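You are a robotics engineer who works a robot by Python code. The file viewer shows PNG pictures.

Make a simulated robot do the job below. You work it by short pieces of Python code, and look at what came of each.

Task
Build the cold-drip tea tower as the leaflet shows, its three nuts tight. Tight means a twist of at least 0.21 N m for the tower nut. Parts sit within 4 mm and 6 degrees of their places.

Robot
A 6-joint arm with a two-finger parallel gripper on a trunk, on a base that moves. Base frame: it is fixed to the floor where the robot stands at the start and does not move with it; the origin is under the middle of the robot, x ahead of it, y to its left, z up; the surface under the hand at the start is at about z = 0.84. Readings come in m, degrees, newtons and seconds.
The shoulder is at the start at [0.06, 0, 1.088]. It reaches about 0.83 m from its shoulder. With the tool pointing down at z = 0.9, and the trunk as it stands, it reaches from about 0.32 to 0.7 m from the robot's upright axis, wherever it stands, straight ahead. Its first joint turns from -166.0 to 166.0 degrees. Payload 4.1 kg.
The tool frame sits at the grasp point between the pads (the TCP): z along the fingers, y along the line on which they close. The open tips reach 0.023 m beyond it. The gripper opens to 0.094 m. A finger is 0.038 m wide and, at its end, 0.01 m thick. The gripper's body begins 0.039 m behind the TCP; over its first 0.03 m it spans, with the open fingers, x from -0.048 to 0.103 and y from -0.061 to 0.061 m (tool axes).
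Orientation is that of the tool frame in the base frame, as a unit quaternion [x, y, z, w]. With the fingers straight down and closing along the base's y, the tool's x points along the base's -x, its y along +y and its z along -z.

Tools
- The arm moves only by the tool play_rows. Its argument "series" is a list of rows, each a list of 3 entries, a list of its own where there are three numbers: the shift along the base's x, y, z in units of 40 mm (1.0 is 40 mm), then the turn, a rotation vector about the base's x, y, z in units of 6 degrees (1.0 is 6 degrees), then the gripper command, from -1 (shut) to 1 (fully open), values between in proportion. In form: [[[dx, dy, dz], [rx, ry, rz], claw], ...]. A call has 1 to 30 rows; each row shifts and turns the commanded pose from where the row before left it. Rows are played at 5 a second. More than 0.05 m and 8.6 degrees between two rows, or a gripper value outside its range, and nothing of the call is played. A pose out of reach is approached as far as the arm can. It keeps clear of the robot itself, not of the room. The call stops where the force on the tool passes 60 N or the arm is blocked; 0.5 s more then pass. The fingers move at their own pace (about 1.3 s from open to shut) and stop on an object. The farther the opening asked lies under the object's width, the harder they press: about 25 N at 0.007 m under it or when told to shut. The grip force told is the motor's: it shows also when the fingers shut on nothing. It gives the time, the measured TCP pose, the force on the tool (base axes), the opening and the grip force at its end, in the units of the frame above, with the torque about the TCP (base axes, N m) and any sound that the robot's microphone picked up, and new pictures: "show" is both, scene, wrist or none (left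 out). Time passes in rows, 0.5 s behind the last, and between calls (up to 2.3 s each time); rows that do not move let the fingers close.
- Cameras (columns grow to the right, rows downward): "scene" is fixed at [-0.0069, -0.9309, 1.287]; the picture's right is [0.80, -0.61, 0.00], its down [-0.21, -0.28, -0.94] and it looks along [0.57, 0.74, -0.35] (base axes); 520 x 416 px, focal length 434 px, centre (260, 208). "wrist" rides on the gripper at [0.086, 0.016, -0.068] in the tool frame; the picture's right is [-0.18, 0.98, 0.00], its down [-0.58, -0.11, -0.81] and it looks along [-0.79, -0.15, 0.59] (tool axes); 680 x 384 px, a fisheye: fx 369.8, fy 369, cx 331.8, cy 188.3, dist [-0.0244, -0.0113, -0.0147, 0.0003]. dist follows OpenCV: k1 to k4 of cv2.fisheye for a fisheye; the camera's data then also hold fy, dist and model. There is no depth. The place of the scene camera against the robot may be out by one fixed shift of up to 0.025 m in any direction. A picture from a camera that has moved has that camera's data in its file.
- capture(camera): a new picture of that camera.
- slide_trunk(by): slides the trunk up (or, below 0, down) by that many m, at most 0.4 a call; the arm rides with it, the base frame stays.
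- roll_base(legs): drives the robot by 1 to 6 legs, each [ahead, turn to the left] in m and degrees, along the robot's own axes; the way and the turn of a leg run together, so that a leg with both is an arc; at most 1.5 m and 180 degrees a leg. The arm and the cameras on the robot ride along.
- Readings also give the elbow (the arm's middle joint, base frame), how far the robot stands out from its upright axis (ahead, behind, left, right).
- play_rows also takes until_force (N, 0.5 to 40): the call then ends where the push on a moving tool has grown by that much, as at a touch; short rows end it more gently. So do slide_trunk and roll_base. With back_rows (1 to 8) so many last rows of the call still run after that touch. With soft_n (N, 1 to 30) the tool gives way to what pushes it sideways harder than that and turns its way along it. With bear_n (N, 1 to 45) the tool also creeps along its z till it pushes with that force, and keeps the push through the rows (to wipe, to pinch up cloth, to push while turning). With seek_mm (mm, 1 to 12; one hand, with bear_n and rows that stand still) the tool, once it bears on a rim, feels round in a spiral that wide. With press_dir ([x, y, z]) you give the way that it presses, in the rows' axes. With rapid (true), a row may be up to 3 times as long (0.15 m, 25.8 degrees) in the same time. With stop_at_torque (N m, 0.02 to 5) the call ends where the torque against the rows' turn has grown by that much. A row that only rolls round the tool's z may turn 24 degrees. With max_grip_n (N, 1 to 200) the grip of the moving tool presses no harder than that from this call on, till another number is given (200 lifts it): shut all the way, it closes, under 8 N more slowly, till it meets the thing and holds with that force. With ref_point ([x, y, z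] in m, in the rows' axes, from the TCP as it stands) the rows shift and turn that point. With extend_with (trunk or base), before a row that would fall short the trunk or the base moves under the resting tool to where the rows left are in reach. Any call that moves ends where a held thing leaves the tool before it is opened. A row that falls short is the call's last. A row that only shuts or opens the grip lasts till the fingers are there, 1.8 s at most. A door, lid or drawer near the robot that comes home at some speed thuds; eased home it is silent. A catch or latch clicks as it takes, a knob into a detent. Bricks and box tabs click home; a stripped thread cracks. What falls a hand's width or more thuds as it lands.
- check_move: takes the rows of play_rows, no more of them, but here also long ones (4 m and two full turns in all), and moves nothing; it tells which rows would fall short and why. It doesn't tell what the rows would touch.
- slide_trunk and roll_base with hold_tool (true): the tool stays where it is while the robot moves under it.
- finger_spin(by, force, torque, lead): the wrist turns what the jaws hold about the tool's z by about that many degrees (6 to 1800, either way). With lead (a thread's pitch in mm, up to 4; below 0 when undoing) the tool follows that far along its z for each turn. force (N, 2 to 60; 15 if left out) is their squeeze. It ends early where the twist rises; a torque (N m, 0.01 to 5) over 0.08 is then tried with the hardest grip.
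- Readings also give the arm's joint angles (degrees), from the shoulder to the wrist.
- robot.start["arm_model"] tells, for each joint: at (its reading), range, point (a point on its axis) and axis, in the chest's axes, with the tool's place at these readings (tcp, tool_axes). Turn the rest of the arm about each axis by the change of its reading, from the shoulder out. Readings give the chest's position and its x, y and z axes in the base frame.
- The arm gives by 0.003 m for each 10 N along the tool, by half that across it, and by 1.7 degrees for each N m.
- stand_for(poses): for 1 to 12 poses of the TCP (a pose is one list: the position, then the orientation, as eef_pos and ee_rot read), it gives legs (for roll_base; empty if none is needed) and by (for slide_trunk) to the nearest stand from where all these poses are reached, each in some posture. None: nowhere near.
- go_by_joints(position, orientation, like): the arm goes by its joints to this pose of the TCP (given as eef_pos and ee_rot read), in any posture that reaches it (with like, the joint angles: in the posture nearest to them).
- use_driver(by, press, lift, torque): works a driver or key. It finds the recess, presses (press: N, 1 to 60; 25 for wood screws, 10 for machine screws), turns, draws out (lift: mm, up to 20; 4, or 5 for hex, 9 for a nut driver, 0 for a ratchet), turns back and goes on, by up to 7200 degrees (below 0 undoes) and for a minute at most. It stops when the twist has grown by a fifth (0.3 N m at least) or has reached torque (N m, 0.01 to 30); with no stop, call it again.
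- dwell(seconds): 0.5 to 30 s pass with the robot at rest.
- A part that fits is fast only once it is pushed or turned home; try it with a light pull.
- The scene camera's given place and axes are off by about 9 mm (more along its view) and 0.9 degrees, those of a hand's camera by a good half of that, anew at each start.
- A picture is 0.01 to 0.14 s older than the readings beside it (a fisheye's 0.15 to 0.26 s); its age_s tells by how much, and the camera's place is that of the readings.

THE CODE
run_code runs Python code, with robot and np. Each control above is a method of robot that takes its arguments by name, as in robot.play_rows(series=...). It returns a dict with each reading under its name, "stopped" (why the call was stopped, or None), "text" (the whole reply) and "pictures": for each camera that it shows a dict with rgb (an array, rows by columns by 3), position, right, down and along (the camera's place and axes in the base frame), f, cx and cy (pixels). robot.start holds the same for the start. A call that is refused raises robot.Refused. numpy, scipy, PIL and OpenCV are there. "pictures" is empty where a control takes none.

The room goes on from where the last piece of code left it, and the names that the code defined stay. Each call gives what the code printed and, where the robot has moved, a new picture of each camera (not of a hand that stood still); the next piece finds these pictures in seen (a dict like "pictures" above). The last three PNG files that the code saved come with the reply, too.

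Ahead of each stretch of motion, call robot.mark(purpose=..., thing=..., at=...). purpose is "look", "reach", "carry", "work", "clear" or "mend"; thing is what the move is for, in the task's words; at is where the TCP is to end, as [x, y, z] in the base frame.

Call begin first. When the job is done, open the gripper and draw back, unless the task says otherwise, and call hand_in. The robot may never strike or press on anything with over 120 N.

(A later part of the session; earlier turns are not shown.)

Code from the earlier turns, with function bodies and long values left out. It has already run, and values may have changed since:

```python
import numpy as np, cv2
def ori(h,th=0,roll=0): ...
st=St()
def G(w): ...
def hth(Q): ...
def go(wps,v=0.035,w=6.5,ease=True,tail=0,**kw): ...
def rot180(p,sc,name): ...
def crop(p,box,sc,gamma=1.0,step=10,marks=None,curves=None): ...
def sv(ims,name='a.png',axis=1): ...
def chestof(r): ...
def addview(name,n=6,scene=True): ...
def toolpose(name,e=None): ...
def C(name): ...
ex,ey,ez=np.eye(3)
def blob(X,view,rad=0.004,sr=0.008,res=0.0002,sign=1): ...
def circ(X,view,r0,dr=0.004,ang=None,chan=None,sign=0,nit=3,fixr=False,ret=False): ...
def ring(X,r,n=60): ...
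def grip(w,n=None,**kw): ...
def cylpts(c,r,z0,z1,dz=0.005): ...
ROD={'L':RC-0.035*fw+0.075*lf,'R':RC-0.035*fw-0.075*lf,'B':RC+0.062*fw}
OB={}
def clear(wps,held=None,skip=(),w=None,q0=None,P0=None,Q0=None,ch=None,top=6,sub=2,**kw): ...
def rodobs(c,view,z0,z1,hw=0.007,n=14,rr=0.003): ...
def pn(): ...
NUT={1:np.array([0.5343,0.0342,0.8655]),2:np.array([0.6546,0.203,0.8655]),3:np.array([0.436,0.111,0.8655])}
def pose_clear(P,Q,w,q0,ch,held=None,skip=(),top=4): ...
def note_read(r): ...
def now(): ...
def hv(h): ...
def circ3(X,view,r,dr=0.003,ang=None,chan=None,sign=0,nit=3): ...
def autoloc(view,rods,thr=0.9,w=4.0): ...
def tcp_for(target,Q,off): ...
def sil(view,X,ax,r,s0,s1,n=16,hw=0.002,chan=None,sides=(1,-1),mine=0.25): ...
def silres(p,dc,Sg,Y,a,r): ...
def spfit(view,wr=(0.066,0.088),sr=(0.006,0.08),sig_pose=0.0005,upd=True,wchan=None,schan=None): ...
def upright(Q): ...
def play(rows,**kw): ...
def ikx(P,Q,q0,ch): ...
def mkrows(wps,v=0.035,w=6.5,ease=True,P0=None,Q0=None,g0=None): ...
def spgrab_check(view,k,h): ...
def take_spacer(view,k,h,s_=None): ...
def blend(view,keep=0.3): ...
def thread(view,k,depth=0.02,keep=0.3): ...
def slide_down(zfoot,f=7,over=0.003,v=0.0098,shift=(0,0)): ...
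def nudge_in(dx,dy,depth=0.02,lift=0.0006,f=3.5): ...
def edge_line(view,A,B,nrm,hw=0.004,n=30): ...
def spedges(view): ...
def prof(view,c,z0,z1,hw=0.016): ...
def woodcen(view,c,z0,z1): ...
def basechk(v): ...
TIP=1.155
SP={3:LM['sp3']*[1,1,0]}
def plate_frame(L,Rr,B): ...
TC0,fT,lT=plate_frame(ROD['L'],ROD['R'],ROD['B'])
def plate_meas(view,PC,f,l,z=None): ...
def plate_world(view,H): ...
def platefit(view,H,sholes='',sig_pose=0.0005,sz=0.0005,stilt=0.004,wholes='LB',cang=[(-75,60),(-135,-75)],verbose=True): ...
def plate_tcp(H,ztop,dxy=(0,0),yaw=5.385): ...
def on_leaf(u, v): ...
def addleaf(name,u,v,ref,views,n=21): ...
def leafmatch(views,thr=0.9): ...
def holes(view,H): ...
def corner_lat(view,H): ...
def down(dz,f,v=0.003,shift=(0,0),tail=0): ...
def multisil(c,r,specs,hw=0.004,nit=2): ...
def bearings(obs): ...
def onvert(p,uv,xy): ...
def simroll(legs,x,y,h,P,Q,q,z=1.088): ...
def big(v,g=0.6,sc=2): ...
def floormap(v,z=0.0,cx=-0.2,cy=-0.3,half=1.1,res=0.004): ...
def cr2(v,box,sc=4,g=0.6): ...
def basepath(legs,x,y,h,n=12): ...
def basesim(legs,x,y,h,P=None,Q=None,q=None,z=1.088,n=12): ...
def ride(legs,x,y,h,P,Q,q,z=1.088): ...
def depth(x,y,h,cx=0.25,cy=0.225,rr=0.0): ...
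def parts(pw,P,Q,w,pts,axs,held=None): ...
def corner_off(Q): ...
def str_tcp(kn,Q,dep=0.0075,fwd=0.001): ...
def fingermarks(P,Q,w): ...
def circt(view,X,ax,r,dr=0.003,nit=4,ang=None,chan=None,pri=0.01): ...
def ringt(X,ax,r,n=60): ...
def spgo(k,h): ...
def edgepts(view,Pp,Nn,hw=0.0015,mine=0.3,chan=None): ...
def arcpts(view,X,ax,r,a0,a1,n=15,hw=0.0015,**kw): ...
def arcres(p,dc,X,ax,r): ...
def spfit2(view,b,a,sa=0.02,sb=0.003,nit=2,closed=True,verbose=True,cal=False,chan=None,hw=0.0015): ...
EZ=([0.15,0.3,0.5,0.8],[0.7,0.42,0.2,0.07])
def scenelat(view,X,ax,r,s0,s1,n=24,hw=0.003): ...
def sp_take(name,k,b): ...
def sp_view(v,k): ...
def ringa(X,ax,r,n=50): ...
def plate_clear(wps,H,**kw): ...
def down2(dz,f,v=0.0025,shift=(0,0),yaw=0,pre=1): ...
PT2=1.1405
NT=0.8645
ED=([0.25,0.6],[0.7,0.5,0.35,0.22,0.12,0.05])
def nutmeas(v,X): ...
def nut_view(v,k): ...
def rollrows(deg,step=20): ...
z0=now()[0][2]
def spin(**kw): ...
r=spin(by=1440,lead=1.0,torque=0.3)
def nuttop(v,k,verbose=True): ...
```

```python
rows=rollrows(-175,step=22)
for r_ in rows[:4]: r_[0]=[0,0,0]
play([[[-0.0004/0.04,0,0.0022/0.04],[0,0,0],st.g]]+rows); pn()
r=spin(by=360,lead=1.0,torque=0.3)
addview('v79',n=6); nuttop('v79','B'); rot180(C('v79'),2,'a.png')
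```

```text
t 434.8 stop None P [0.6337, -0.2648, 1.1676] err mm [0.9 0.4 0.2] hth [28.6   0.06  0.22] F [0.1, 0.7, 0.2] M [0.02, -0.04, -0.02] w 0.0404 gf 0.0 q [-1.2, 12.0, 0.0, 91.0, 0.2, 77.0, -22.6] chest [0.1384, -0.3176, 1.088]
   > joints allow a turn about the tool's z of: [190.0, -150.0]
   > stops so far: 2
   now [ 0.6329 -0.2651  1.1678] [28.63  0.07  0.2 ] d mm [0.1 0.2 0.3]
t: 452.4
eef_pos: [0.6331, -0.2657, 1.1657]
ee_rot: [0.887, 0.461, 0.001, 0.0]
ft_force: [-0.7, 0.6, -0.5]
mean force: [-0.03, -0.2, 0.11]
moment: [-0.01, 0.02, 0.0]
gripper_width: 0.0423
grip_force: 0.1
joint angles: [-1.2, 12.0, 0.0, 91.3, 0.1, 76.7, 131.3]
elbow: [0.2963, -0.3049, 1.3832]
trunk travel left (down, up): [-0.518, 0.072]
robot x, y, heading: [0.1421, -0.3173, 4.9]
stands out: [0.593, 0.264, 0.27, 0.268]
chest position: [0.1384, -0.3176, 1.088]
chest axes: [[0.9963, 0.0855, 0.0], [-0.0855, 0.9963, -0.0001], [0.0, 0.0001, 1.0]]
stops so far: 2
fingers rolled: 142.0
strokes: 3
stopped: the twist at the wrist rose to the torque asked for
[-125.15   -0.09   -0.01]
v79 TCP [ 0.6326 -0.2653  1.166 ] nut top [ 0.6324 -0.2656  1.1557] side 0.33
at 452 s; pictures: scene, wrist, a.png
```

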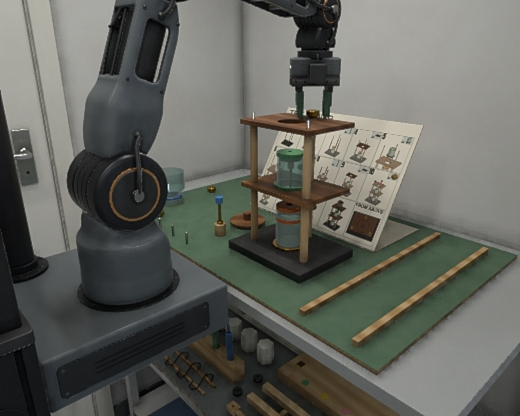

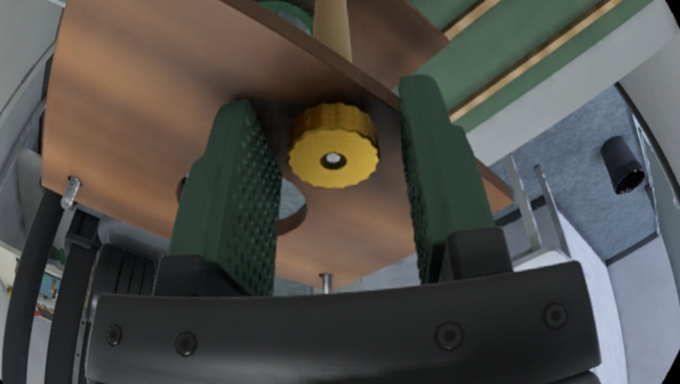

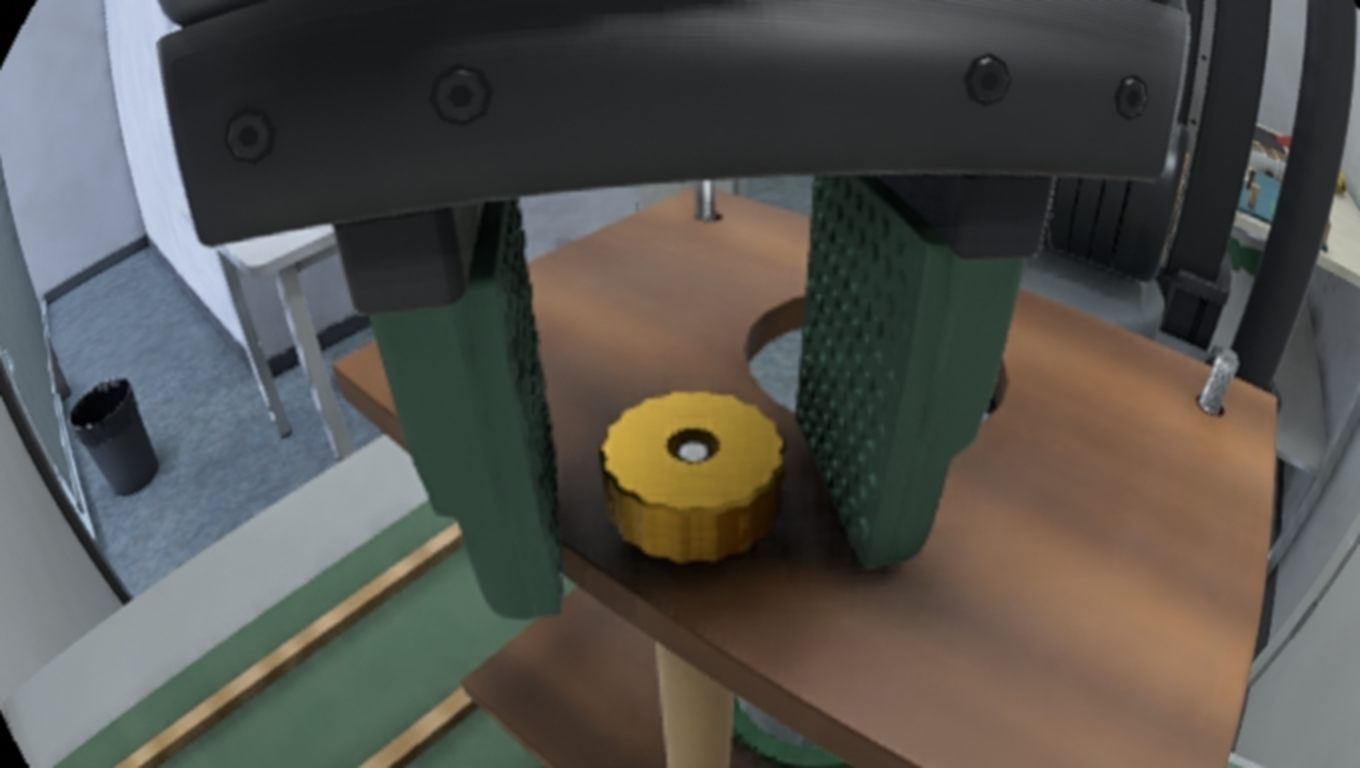

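```python
def towerchk(v,ref='S:v74'):
    o=[]
    for box in ((228,232,250,256),(288,268,312,286),(340,243,358,262),(237,112,250,126),(343,116,358,130)):
        x0,y0,x1,y1=box; a=C(ref)['f32'][y0:y1,x0:x1].mean(2).astype(np.float32); b=C(v)['f32'][y0:y1,x0:x1].mean(2).astype(np.float32); M=np.eye(2,3,dtype=np.float32)
        try: cv2.findTransformECC(a,b,M,cv2.MOTION_TRANSLATION,(3,50,1e-5),None,1); o.append(np.round(M[:,2],2).tolist())
        except Exception: o.append(None)
    print(v,'px shifts',o)
towerchk('S:v79'); towerchk('S:v74','S:v52')
BW=np.array([0.505,0.186,0])
print(multisil(BW,0.044,[('v3',0.905,0.94,(1,-1)),('S:v55',0.905,0.94,(1,)),('S:v41',0.905,0.94,(1,-1)),('v66',0.905,0.94,(1,-1)),('v74',0.905,0.93,(1,-1))],hw=0.004))
for v in ('v66','v62','v3','v74'):
    try: print(v,circ3(BW+[0,0,0.95],v,0.044,0.004))
    except Exception as e: print(v,'-')
cv=[ring(BW+[0,0,0.95],0.044,60),ring(BW+[0,0,0.872],0.033,50),ring(BW+[0,0,0.8485],0.027,40),ring(BW+[0,0,0.895],0.044,60)]
sv([crop(C('v66'),(20,55,210,275),4,0.7,20,curves=cv),crop(C('v3'),(325,0,480,175),5,0.7,20,curves=cv)],'a.png')
sv([crop(C('v74'),(510,195,680,384),4,0.7,20,curves=cv),crop(C('S:v41'),(145,160,195,212),15,0.7,10,curves=cv)],'b.png')
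```

```text
S:v79 px shifts [[0.17000000178813934, 0.09000000357627869], [-0.029999999329447746, -0.05999999865889549], [-0.0, -0.05999999865889549], [0.09000000357627869, -0.07999999821186066], [0.009999999776482582, 0.019999999552965164]]
S:v74 px shifts [[-0.09000000357627869, -0.009999999776482582], [-0.03999999910593033, -0.019999999552965164], [-0.14000000059604645, 0.41999998688697815], None, [-4.650000095367432, -5.519999980926514]]
[0.5082 0.1926 0.    ] 0.0436 [('v3', 20, 0.51, -0.46), ('S:v55', 10, -1.75, -1.34), ('S:v41', 20, -0.82, 0.38), ('v66', 12, -0.15, 0.04), ('v74', 10, 0.07, 0.07)]
(array([0.5082, 0.1926, 0.    ]), np.float64(0.04361831137827302))
v66 (array([0.5069, 0.1948, 0.9445]), 0.16, 74)
v62 (array([0.5058, 0.1862, 0.9502]), 0.89, 89)
v3 (array([0.5061, 0.1843, 0.948 ]), 0.63, 89)
v74 (array([0.5052, 0.1629, 0.9486]), 0.77, 28)
at 452 s; pictures: a.png, b.png
```

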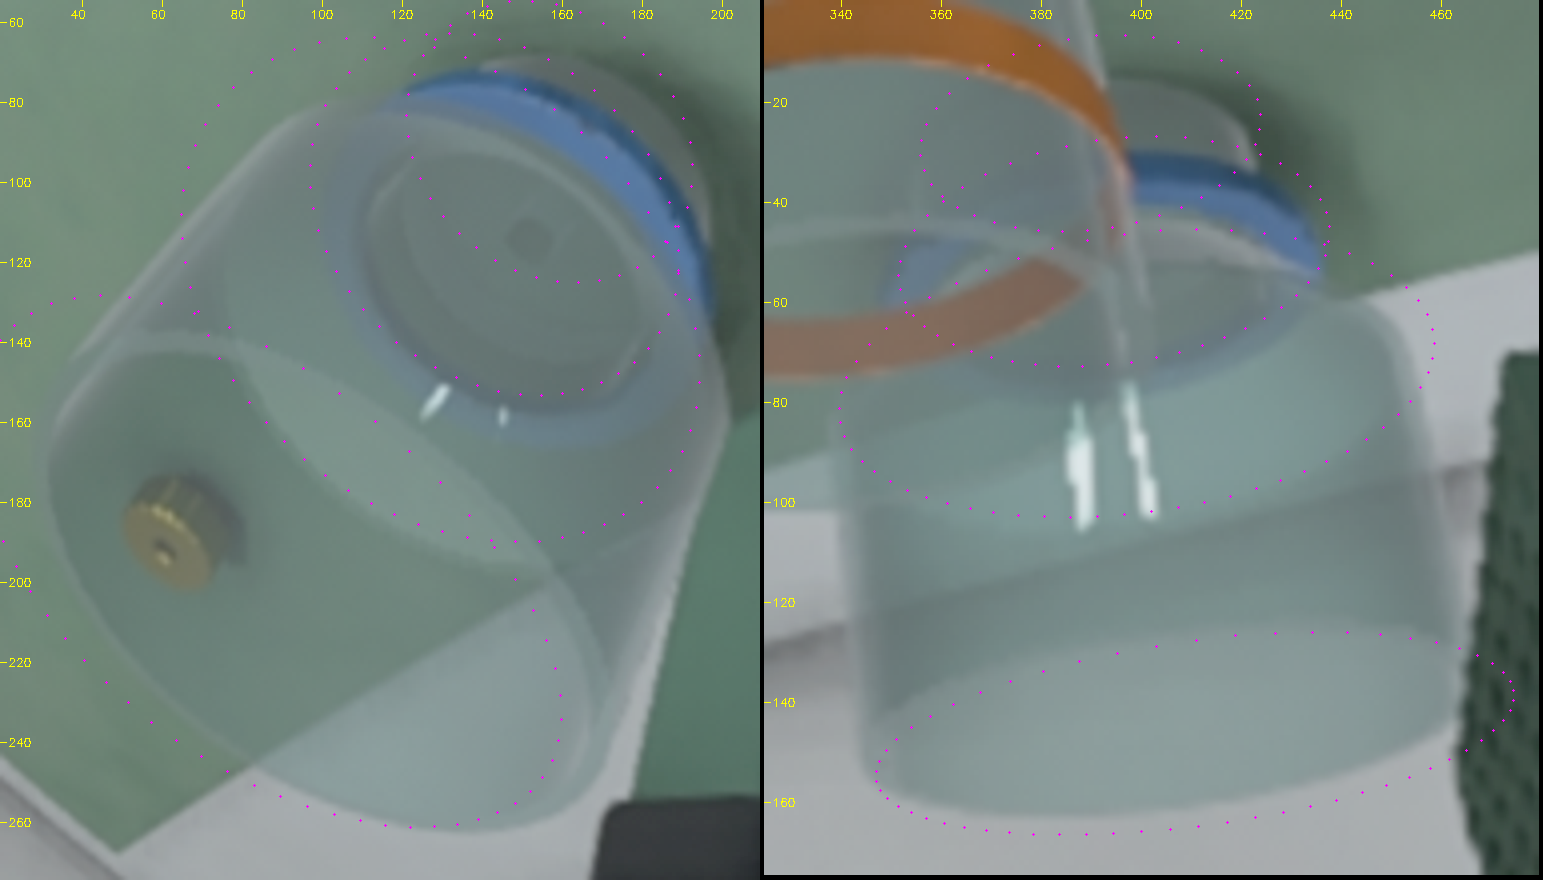

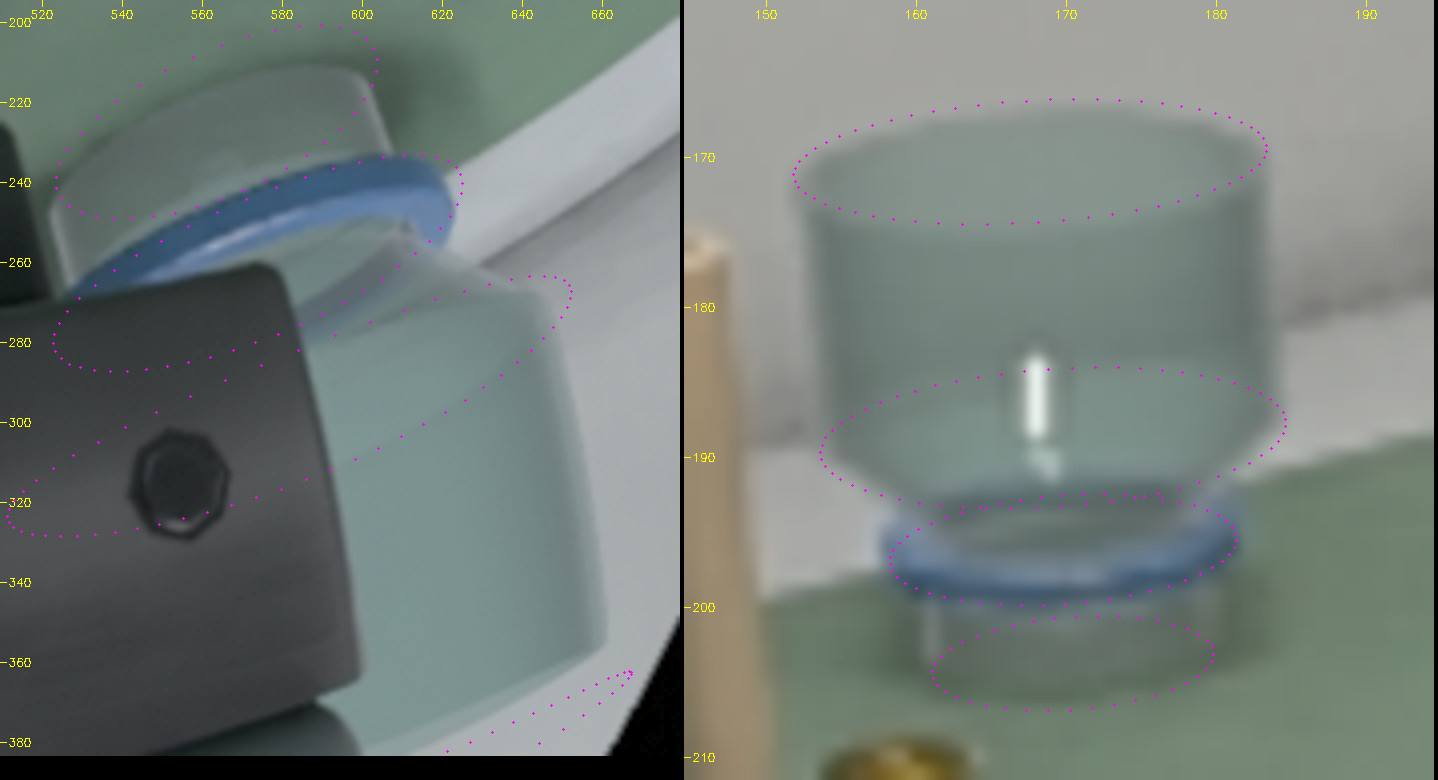

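```python
BW=np.array([0.5078,0.1938,0]); OB['bowl']=np.r_[cylpts(BW,0.044,0.89,0.946),cylpts(BW,0.035,0.849,0.89)]
OB['nutB']=cylpts(ROD['B'],0.0137,PT2,PT2+0.016)
for hd in (-60,-45,-30,-15,0,110,125,140):
    pose_clear(NUT[3]+[0,0,0.875],ori(hd,0),0.044,[-55,45,0,95,0,40,60-hd],chestof(st.r),skip=('nut3',),top=3)
Qg=ori(-35,0); Pg=NUT[3]+[0.0005,0.0003,0.875]
wp=[(st.P+[0,0,0.03],None,G(0.044)),((0.61,-0.225,1.215),ori(-112,0),G(0.044)),((0.50,-0.06,1.19),ori(-75,0),G(0.044)),((0.437,0.085,1.02),ori(-42,0),G(0.044)),(Pg+[0,0,0.05],Qg,G(0.044)),(Pg,Qg,G(0.044))]
q=clear(wp,top=8,v=0.04)
```

```text
[0.436 0.112 0.875] [-60.   0.] [-55.9  44.    0.   96.2  -0.   39.8 120.8] 0.0 wrist [0.44 0.11 1.05] [(17, 'body', 'bowl'), (24, 'fing', 'bowl'), (24, 'rail', 'bowl')]
[0.436 0.112 0.875] [-45.   0.] [-55.9  44.    0.   96.2  -0.   39.8 105.8] 0.0 wrist [0.44 0.11 1.05] [(22, 'body', 'bowl'), (27, 'fing', 'bowl'), (28, 'rail', 'bowl')]
[0.436 0.112 0.875] [-30.   0.] [-55.9  44.    0.   96.2  -0.   39.8  90.8] 0.0 wrist [0.44 0.11 1.05] [(20, 'body', 'bowl'), (25, 'fing', 'bowl'), (26, 'rail', 'bowl')]
[0.436 0.112 0.875] [-15.   0.] [-55.9  44.    0.   96.2  -0.   39.8  75.8] 0.0 wrist [0.44 0.11 1.05] [(13, 'body', 'bowl'), (23, 'fing', 'bowl'), (23, 'rail', 'bowl')]
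[0.436 0.112 0.875] [0. 0.] [-55.9  44.    0.   96.2  -0.   39.8  60.8] 0.0 wrist [0.44 0.11 1.05] [(12, 'body', 'bowl'), (25, 'fing', 'bowl'), (25, 'rail', 'bowl')]
[0.436 0.112 0.875] [110.   0.] [-55.9  44.    0.   96.2  -0.   39.8 -49.2] 0.0 wrist [0.44 0.11 1.05] [(13, 'body', 'bowl'), (23, 'fing', 'bowl'), (23, 'rail', 'bowl')]
[0.436 0.112 0.875] [125.   0.] [-55.9  44.    0.   96.2  -0.   39.8 -64.2] 0.0 wrist [0.44 0.11 1.05] [(19, 'body', 'bowl'), (25, 'fing', 'bowl'), (25, 'rail', 'bowl')]
[0.436 0.112 0.875] [140.   0.] [-55.9  44.    0.   96.2  -0.   39.8 -79.2] 0.0 wrist [0.44 0.11 1.05] [(22, 'body', 'bowl'), (27, 'fing', 'bowl'), (28, 'rail', 'bowl')]
22 rows; ik err 0 q end [-55.8  44.1   0.   96.   -0.   39.9  95.7] max dq [5.5 5.4 0.  3.  0.1 4.8 4.1] min [-55.8   2.7   0.   86.1  -0.   39.9  95.7] max [ -1.2  44.1   0.  100.2   0.1  84.  131.3]
   [('fing', 'shelf2', 2, 0), ('fing', 'nutB', 7, 0), ('fing', 'nut3', 8, 20), ('fing', 'spB2', 17, 0), ('fing', 'rodB', 18, 0), ('body', 'bowl', 21, 19), ('fing', 'bowl', 26, 19), ('rail', 'bowl', 27, 19)]
at 452 s; pictures: none, as the robot has not moved
```

```python
robot.mark(purpose='reach',thing='nut',at=list(map(float,Pg)))
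go(wp,v=0.04,ease=ED,tail=1); pn()
addview('v80',n=6); v='v80'; autoloc(v,[],w=2); P,Q=toolpose(v)
h,b=nutmeas(v,NUT[3]+[0,0,NT]); print(h,b,P)
rot180(C(v),2,'a.png')
```

```text
t 457.6 stop None P [0.4364, 0.1115, 0.8763] err mm [ 0.2 -0.9  1.3] hth [-34.8   -0.11  -0.03] F [1.2, -0.9, -0.2] M [0.02, -0.02, -0.03] w 0.0443 gf 0.1 q [-55.8, 43.7, 0.0, 96.2, 0.1, 40.0, 95.5] chest [0.1384, -0.3175, 1.088]
   > joints allow a turn about the tool's z of: [70.0, -260.0]
   > stops so far: 2
   now [0.4365 0.1123 0.8767] [-34.84  -0.09   0.03] d mm [ 0.3 -0.1  1.7]
v80 n 0 0 P [0.4365 0.1124 0.8766] [-34.84  -0.09   0.03] e [0. 0. 0.] [0. 0. 0.] sd [0.6 0.6 0.6] cost 0.0 vs cmd [ 0.3 -0.   1.6]
   bias [ 0.3  0.3 -0.6]
rim [-0.1  -0.27 12.11] 0.0135 (0.25, 90) near/far [-0.16  0.08 12.11] hole [-0.82 -0.51 12.11] 0.0039 (0.09, 90)
[0.4368 0.1115 0.8645] [0.4366 0.1124 0.8645] [0.4365 0.1124 0.8766]
at 458 s; pictures: scene, wrist, a.png
```

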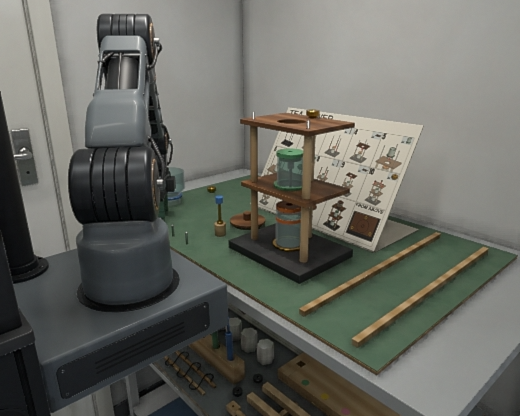

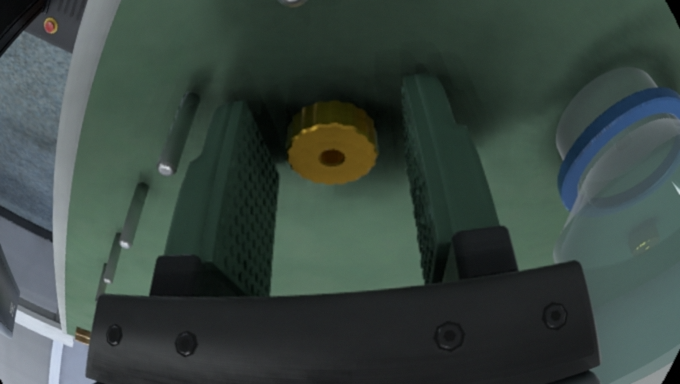

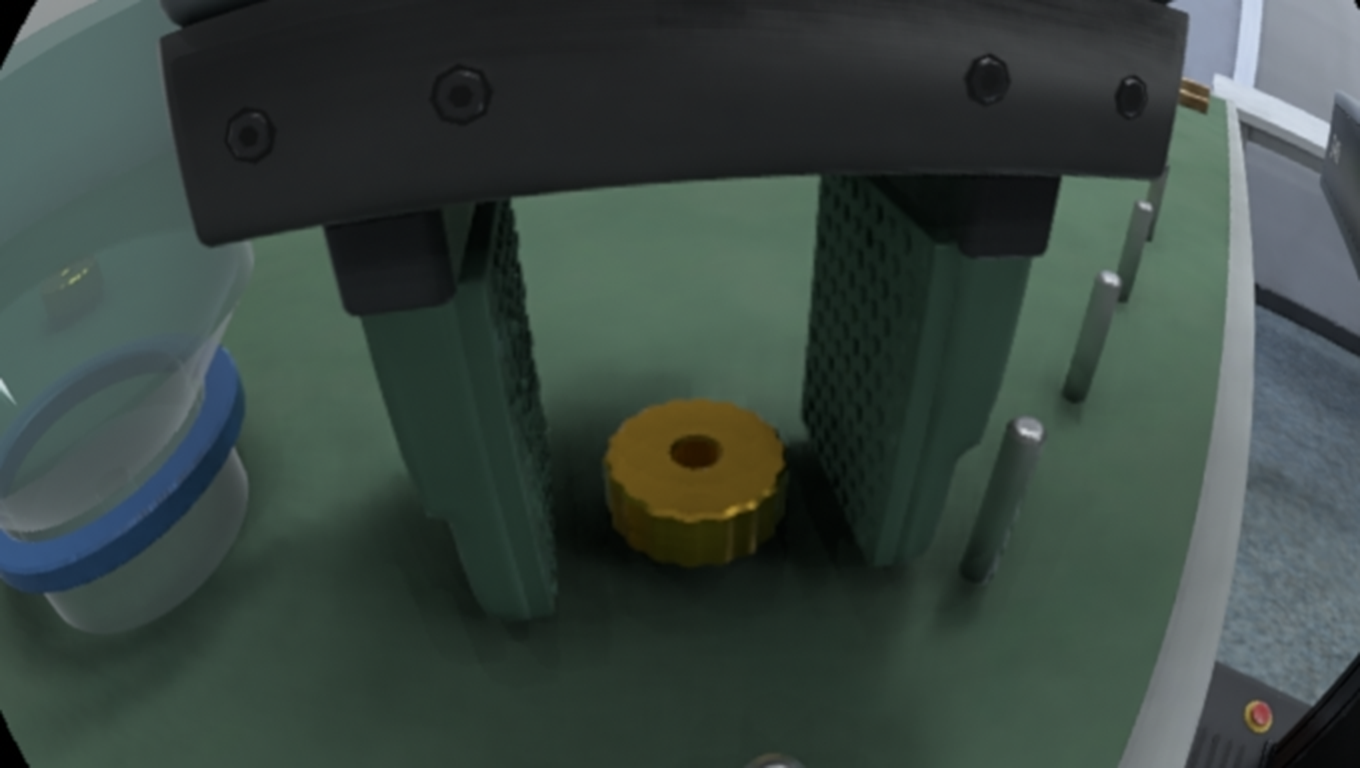

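```python
for k in (1,2,3): OB['pin%d'%k]=cylpts(SP[k],0.0025,0.849,0.877)
grip(0.0,20); addview('g_n3',n=8); v='g_n3'; P,Q=toolpose(v)
h,b=nutmeas(v,NUT[3]+[0,0,NT]); HN=Q.inv().apply(h-[0,0,0.016]-P); print(HN*1000); OB.pop('nut3',None)
Qc=ori(140,0); Pc=tcp_for(ROD['R']+[0.0008,-0.0013,TIP+0.003],Qc,HN); print(Pc)
wp=[(st.P+[0,0,0.04],None),((0.437,0.085,1.02),ori(-22,0)),((0.455,-0.03,1.15),ori(25,0)),((0.49,-0.19,1.215),ori(80,0)),((Pc[0]-0.008,Pc[1]+0.02,1.208),ori(130,0)),(Pc,Qc)]
clear(wp,held=(HN-[0,0,0.008],ez,0.0137,0.008),w=0.026,top=8,v=0.04)
rows=mkrows(wp,v=0.04,w=8,ease=ED)[0]; print(len(rows))
```

```text
t 458.9 stop None P [0.4364, 0.1118, 0.876] err mm [ 0.2 -0.6  1. ] hth [-34.8   0.    0. ] F [0.5, -1.0, 0.2] M [-0.03, 0.0, -0.02] w 0.0263 gf 19.5 q [-55.8, 43.8, 0.0, 96.1, 0.1, 40.1, 95.6] chest [0.1383, -0.3175, 1.088]
   > mean force: [0.06, 0.19, 0.2]
   > joints allow a turn about the tool's z of: [70.0, -260.0]
   > stops so far: 2
rim [-0.07  0.08 11.76] 0.0136 (0.24, 90) near/far [-0.42  0.19 11.76] hole [-0.73 -0.04 11.76] 0.0039 (0.08, 90)
[-0.7415 -0.0407 27.7642]
[ 0.5441 -0.3506  1.1858]
33 rows; ik err 0 q end [  11.2   -4.5    0.   107.3   -0.    77.2 -146.3] max dq [ 3.6  5.6  0.   1.2  0.   4.5 10. ] min [ -55.8  -11.1    0.    96.    -0.    39.9 -146.3] max [ 11.2  44.1   0.  108.8  -0.   82.3  95.7]
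   [('held', 'rodR', 0, 33), ('fing', 'rodR', 12, 33), ('fing', 'pin3', 12, 0), ('held', 'shelf2', 17, 33), ('body', 'bowl', 21, 0), ('fing', 'shelf2', 22, 33), ('held', 'spR2', 26, 33), ('fing', 'spR2', 31, 33)]
30
at 459 s; pictures: scene, wrist
```

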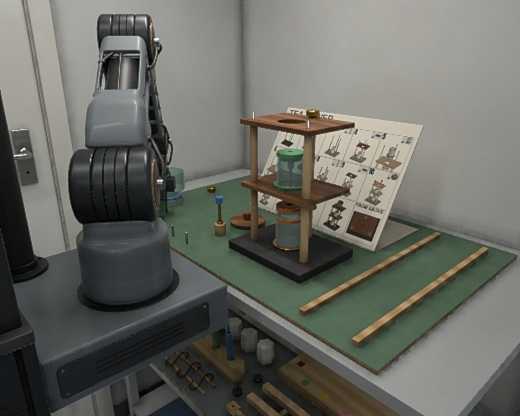

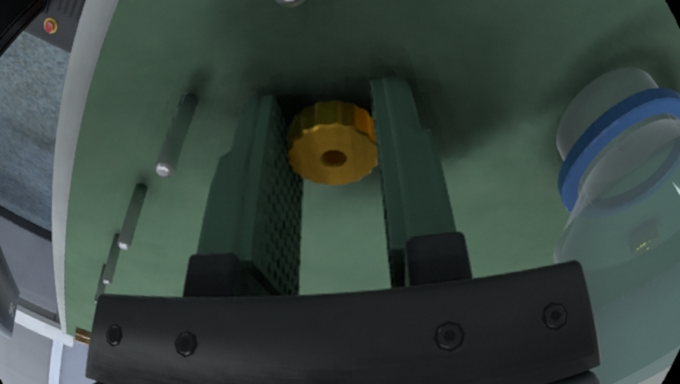

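```python
robot.mark(purpose='carry',thing='nut',at=[float(Pc[0]),float(Pc[1]),1.171])
wp[-1]=(Pc+[0,0,0.001],Qc)
rows=mkrows(wp,v=0.04,w=8.2,ease=([0.3,0.65],[0.7,0.45,0.25,0.1]))[0]; print(len(rows))
play(rows+[[[0,0,0],[0,0,0],st.g]]*min(2,max(0,30-len(rows)))); pn()
def rodrel(v,k):
    """the rod's foot in the shelf as this view sees it, against the map"""
    o,nrm=rodobs(ROD[k],v,PT2+0.001,PT2+0.006,0.003,5); a=circ(ROD[k]+[0,0,PT2],v,0.0038,0.0015,chan=(1,1,1),sign=1,ang=[(hth(toolpose(v)[1])[0]+100,hth(toolpose(v)[1])[0]+260)],fixr=True)
    print('rod side',np.round(o[:,1]*1000,2),'along',np.round(nrm,2),'hole',np.round((a[0]-ROD[k])[:2]*1000,2),a[2:])
b=nut_view('v81','R'); rodrel('v81','R'); rodrel('v75','B')
```

```text
28
t 465.0 stop None P [0.5449, -0.3511, 1.1876] err mm [ 0.8 -0.5  0.8] hth [140.01  -0.25   0.03] F [0.4, 0.5, 0.1] M [-0.02, 0.03, 0.02] w 0.0262 gf 19.8 q [11.1, -4.7, 0.0, 107.1, -0.3, 77.4, -146.1] chest [0.1384, -0.3177, 1.088]
   > mean force: [0.1, 0.33, -0.62]
   > joints allow a turn about the tool's z of: [310.0, -20.0]
   > stops so far: 2
   now [ 0.5444 -0.3508  1.1876] [139.99  -0.29   0.08] d mm [ 0.4 -0.2  0.9]
v81 n 3 0 P [ 0.5435 -0.3506  1.1873] [140.05  -0.27   0.13] e [-0.7  0.1 -0.3] [-0.03  0.05  0.06] sd [0.5 0.5 0.5] cost 1.7 vs cmd [-0.6 -0.   0.5]
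   bias [ 0.3  0.3 -0.6]
bottom [ 0.543  -0.3503  1.1595] off [ 0.3  -1.46]
rim [-0.63 -0.18 11.76] 0.0132 (0.23, 85) near/far [-0.5  -0.13 11.76] hole [-0.93 -0.15 11.76] 0.0039 (0.1, 90)
rod side [0.25 0.25 0.25 0.25 0.3 ] along [-0.77 -0.64  0.  ] hole [0.18 1.25] (0.31, 43)
rod side [0.25 0.25 0.25 0.25 0.25] along [-0.01  1.    0.  ] hole [0.25 0.12] (0.14, 52)
at 465 s; pictures: scene, wrist, b.png
```

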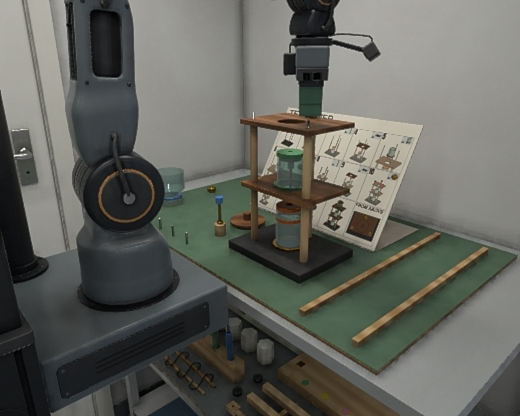

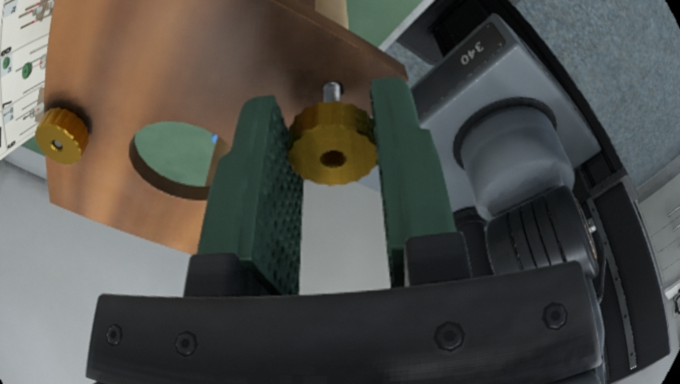

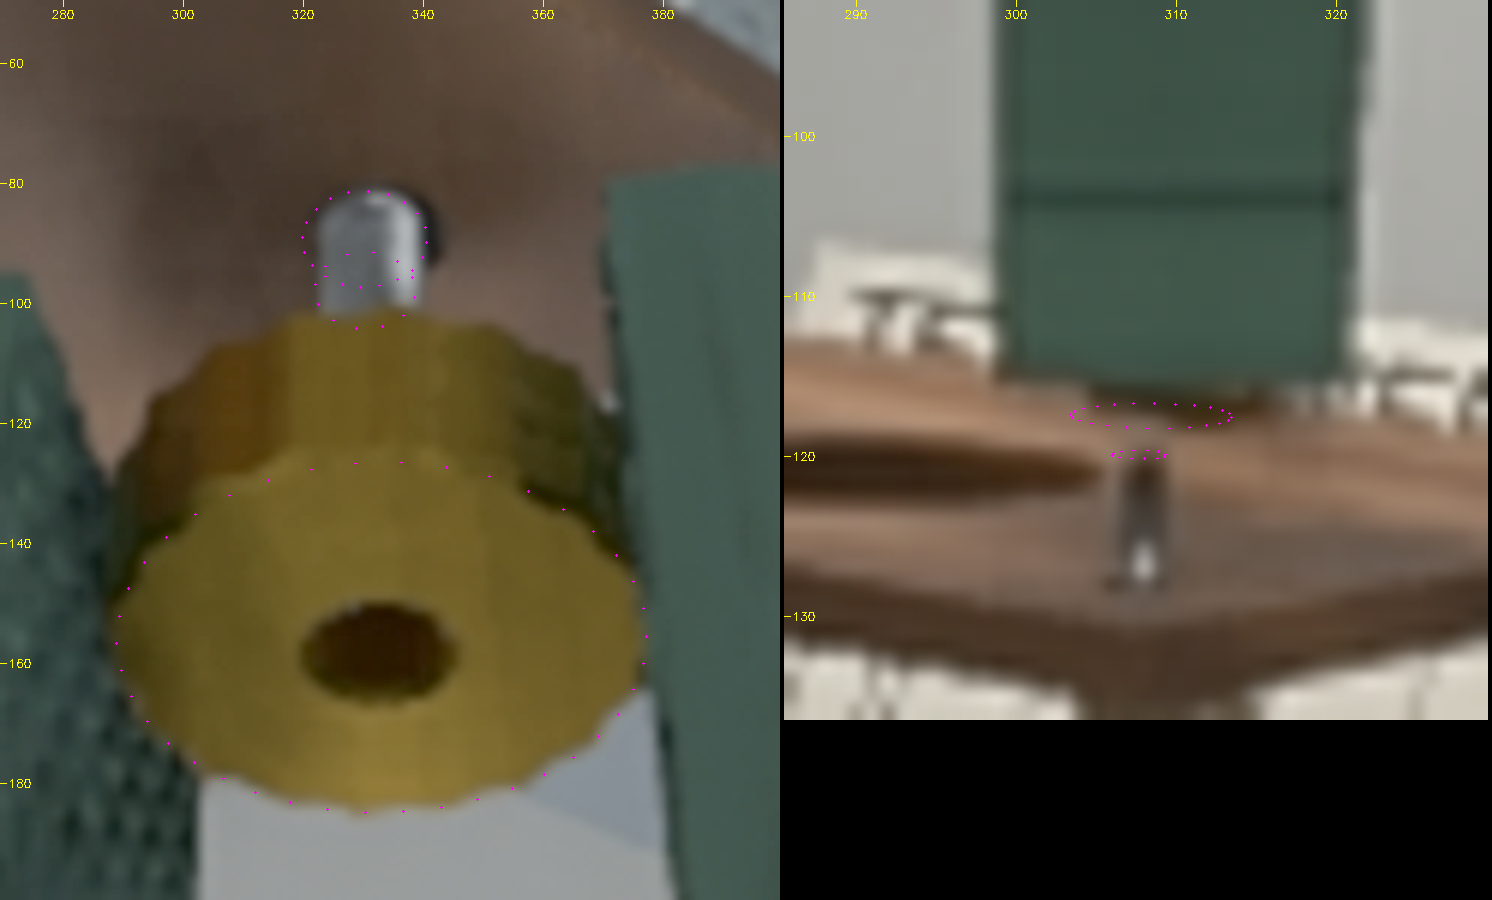

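```python
import inspect
print(EZ,ED,HN)
b=nut_view('v81b','R')
```

```text
([0.15, 0.3, 0.5, 0.8], [0.7, 0.42, 0.2, 0.07]) ([0.25, 0.6], [0.7, 0.5, 0.35, 0.22, 0.12, 0.05]) [-0.0007 -0.      0.0278]
v81b n 3 0 P [ 0.5435 -0.3506  1.1873] [140.05  -0.27   0.13] e [-0.7  0.1 -0.3] [-0.03  0.05  0.06] sd [0.5 0.5 0.5] cost 1.7 vs cmd [-0.6  0.   0.5]
   bias [ 0.2  0.3 -0.6]
bottom [ 0.543  -0.3502  1.1595] off [ 0.3  -1.43]
rim [-0.65 -0.18 11.76] 0.0132 (0.22, 83) near/far [-0.51 -0.12 11.76] hole [-0.93 -0.16 11.76] 0.0038 (0.1, 90)
at 465 s; pictures: b.png
```

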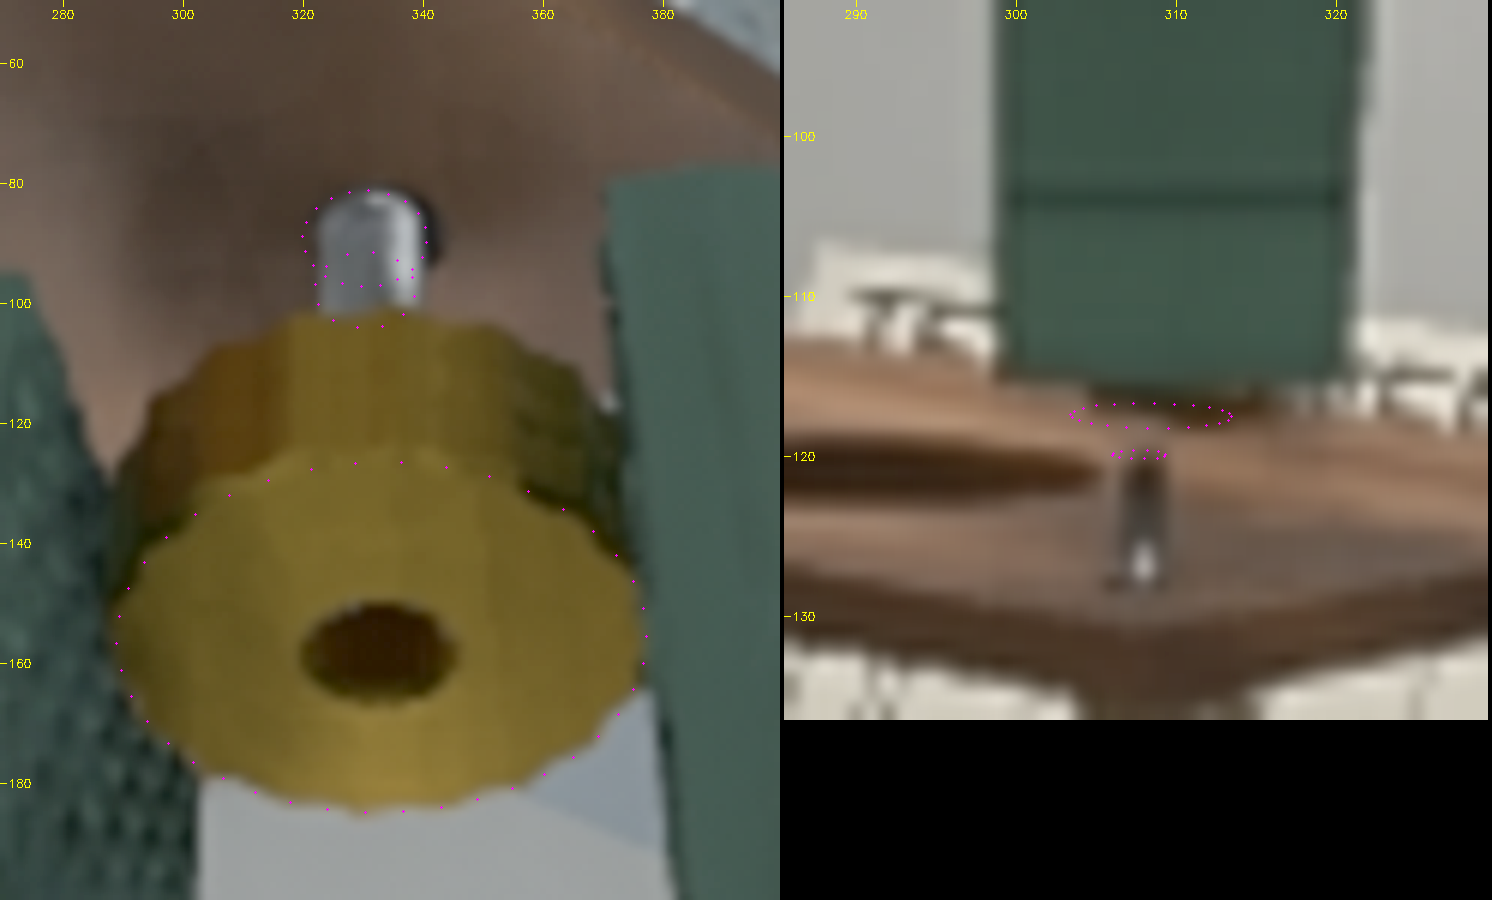

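```python
robot.mark(purpose='carry',thing='brass nut',at=[0.5438,-0.3497,1.173])
r=down(0.014,3,v=0.002,shift=(-0.0003,0.0009))
b=nut_view('v82','R')
```

```text
t 466.7 stop None P [0.5427, -0.3513, 1.1743] err mm [-1.1 -1.6  1.5] hth [140.01  -0.25   0.03] F [-0.5, -0.3, -0.5] M [-0.01, 0.01, -0.02] w 0.0262 gf 19.3 q [10.9, -4.6, 0.0, 109.3, -0.3, 75.1, -145.9] chest [0.1384, -0.3176, 1.088]
   > joints allow a turn about the tool's z of: [310.0, -20.0]
   > stops so far: 2
   now [ 0.543  -0.3498  1.1742] [140.    -0.29   0.08] d mm [-0.7 -0.1  1.4]
v82 n 2 0 P [ 0.5426 -0.3498  1.1737] [140.02  -0.28   0.14] e [-0.4 -0.1 -0.5] [-0.04  0.05  0.02] sd [0.5 0.5 0.5] cost 1.8 vs cmd [-1.1 -0.1  0.9]
   bias [ 0.2  0.3 -0.6]
bottom [ 0.5422 -0.3494  1.1459] off [-0.57 -0.64]
rim [-0.69 -0.19 11.76] 0.0132 (0.25, 88) near/far [-0.34 -0.21 11.77] hole [-0.89 -0.13 11.76] 0.0039 (0.09, 90)
at 467 s; pictures: scene, wrist, b.png
```

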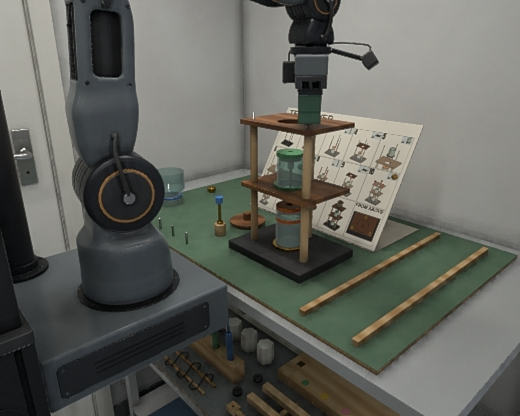

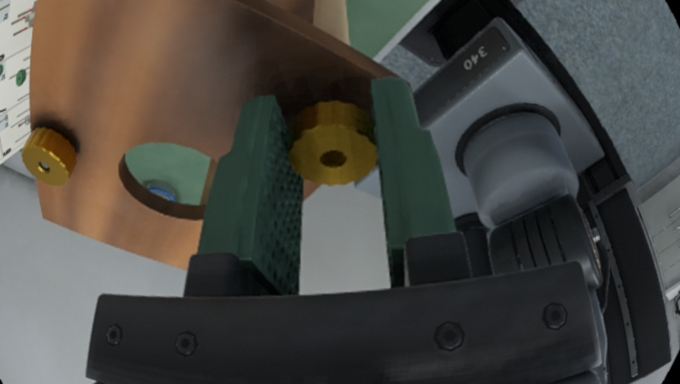

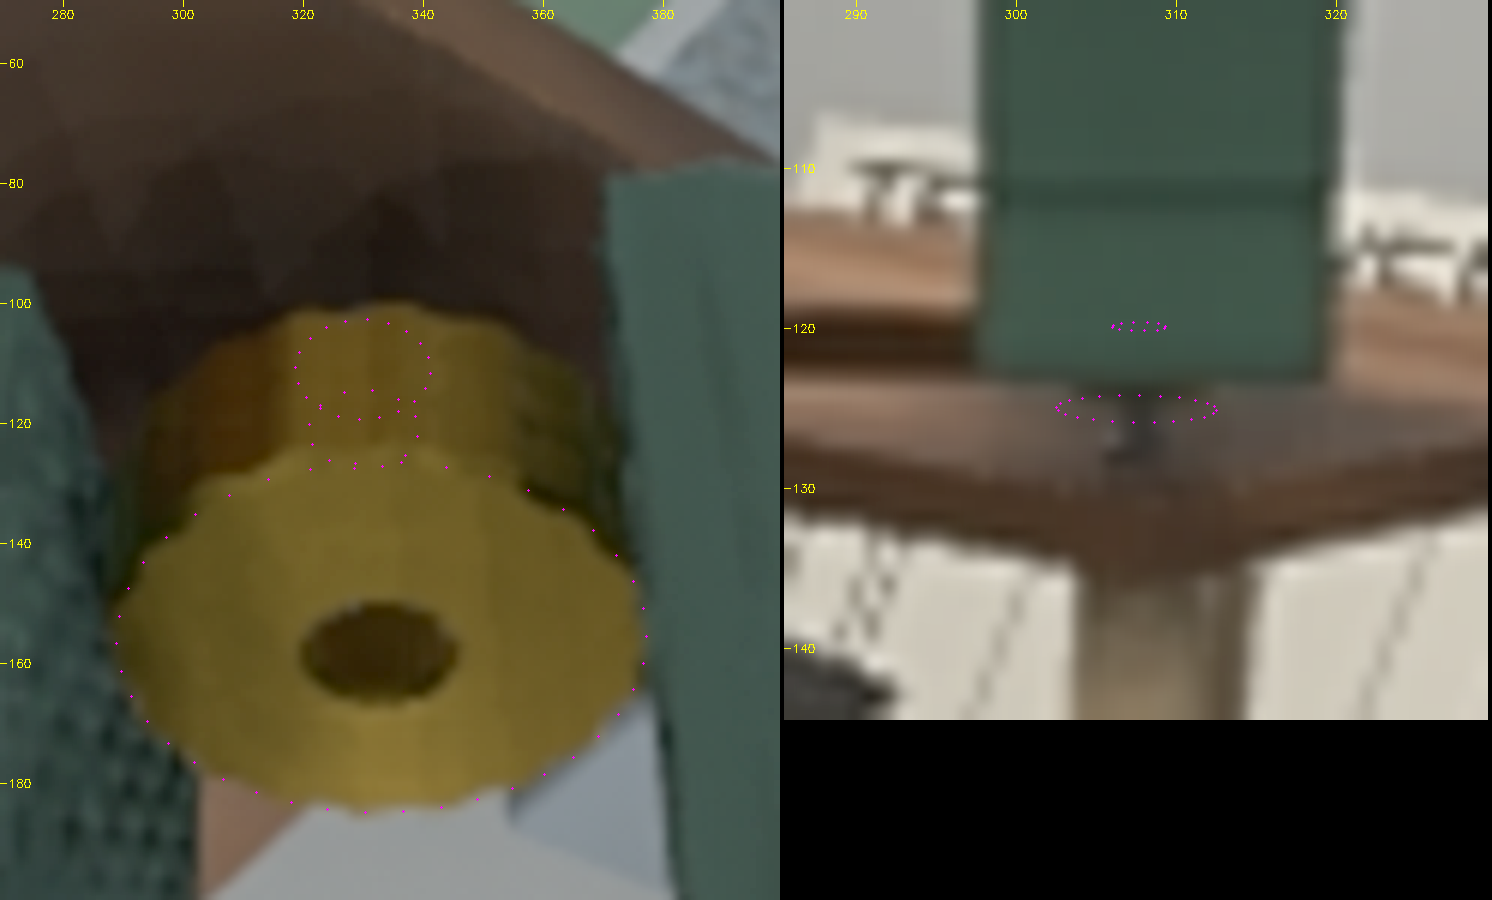

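```python
robot.mark(purpose='work',thing='brass nut',at=[0.5437,-0.3497,1.170])
r=play(rollrows(295),bear_n=4)
print(r['text'])
pn()
addview('v83',n=6); nuttop('v83','R'); towerchk('S:v83')
```

```text
t 470.4 stop None P [0.5436, -0.3483, 1.1695] err mm [-0.2  1.4 -3.3] hth [-155.18    0.36    0.04] F [0.3, 2.4, 3.0] M [-0.03, -0.01, 0.01] w 0.0253 gf 17.4 q [10.9, -4.1, 0.0, 109.5, -0.2, 74.8, 149.2] chest [0.1382, -0.3172, 1.088]
   > joints allow a turn about the tool's z of: [20.0, -320.0]
   > stops so far: 2
t: 470.4
eef_pos: [0.5436, -0.3483, 1.1695]
ee_rot: [0.977, 0.215, -0.003, 0.001]
ft_force: [0.3, 2.4, 3.0]
moment: [-0.03, -0.01, 0.01]
gripper_width: 0.0253
grip_force: 17.4
joint angles: [10.9, -4.1, 0.0, 109.5, -0.2, 74.8, 149.2]
elbow: [0.2145, -0.3153, 1.4004]
joints allow a turn about the tool's z of: [20.0, -320.0]
trunk travel left (down, up): [-0.518, 0.072]
robot x, y, heading: [0.1421, -0.3173, 4.9]
stands out: [0.516, 0.264, 0.271, 0.268]
chest position: [0.1382, -0.3172, 1.088]
chest axes: [[0.9963, 0.0855, 0.0001], [-0.0855, 0.9963, -0.0005], [-0.0002, 0.0005, 1.0]]
stops so far: 2
   now [ 0.5438 -0.3486  1.1698] [-155.16    0.31    0.05] d mm [ 0.   1.1 -3. ]
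v83 TCP [ 0.5437 -0.3486  1.1698] nut top [ 0.5428 -0.349   1.1581] side 0.17
S:v83 px shifts [[0.20000000298023224, 0.07999999821186066], [-0.0, 0.009999999776482582], [-0.009999999776482582, 0.019999999552965164], [0.029999999329447746, -0.0], [-0.029999999329447746, 0.03999999910593033]]
at 470 s; pictures: scene, wrist
```

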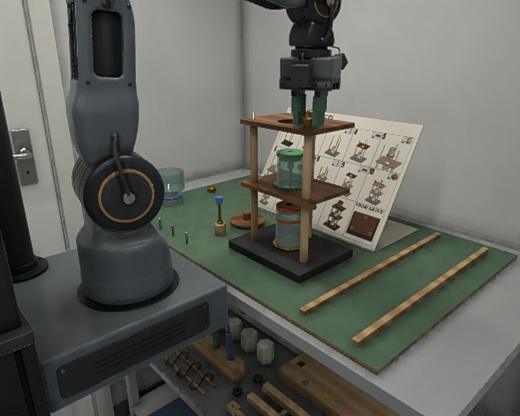

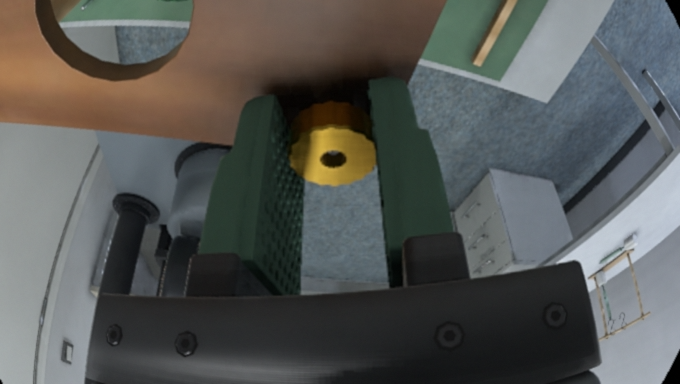

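```python
st.P=np.r_[st.P[:2],now()[0][2]]
def stroke(back,fwd,shift=(0,0,0),tq=0.1):
    zt=st.Q.apply(ez)
    n=int(np.ceil(back/23.0)); w=np.ones(n+1); w[0]=0.4; w[-1]=0.6; w=w/w.sum()*back
    rows=[[[0,0,0],[0,0,0],G(0.040)]]
    rows+=[[[0,0,0],list(map(float,-zt*a/6)),G(0.040)] for a in w]
    rows+=[[list(map(float,np.array(shift)/0.04)),[0,0,0],G(0.040)]] if np.any(shift) else []
    rows+=[[[0,0,0],[0,0,0],-1.0]]
    r=play(rows,max_grip_n=20)
    if r['stopped']: return r
    n=int(np.ceil(fwd/20.0)); w=np.ones(n+1); w[0]=0.4; w[-1]=0.6; w=w/w.sum()*fwd
    rows=[[[0,0,-a/360*0.001/0.04],list(map(float,zt*a/6)),-1.0] for a in w]
    r=play(rows,stop_at_torque=tq); pn(); return r
print(st.P,hth(st.Q))
r=stroke(295,295,shift=(-0.0006,0.0006,0.0005))
addview('v84',n=6); nuttop('v84','R'); towerchk('S:v84')
```

```text
[ 0.5438 -0.3497  1.1698] [-155.      0.24    0.22]
t 475.8 stop None P [0.5434, -0.3494, 1.1692] err mm [ 0.2 -0.3 -1.1] hth [140.01  -0.2    0.54] F [0.3, -0.2, 0.1] M [0.04, 0.0, 0.0] w 0.0269 gf 18.2 q [10.8, -4.3, 0.0, 109.9, -0.5, 74.4, -145.8] chest [0.1384, -0.3177, 1.088]
   > joints allow a turn about the tool's z of: [310.0, -20.0]
   > stops so far: 2
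t 479.4 stop None P [0.542, -0.3487, 1.1685] err mm [-1.2  0.4 -1. ] hth [-155.51    0.25    0.06] F [1.2, 2.1, 0.5] M [0.04, 0.0, 0.06] w 0.0269 gf 18.7 q [10.9, -4.2, 0.0, 110.0, -0.2, 74.4, 149.5] chest [0.1386, -0.3174, 1.088]
   > joints allow a turn about the tool's z of: [20.0, -320.0]
   > stops so far: 2
   now [ 0.543  -0.3488  1.1678] [-155.48    0.26    0.06] d mm [-0.2  0.4 -1.7]
v84 TCP [ 0.5428 -0.3488  1.1675] nut top [ 0.5427 -0.3489  1.1577] side 0.1
S:v84 px shifts [[0.20999999344348907, 0.07999999821186066], [-0.0, -0.019999999552965164], [-0.009999999776482582, -0.009999999776482582], [0.05000000074505806, -0.0], [-0.03999999910593033, 0.029999999329447746]]
at 479 s; pictures: scene, wrist
```

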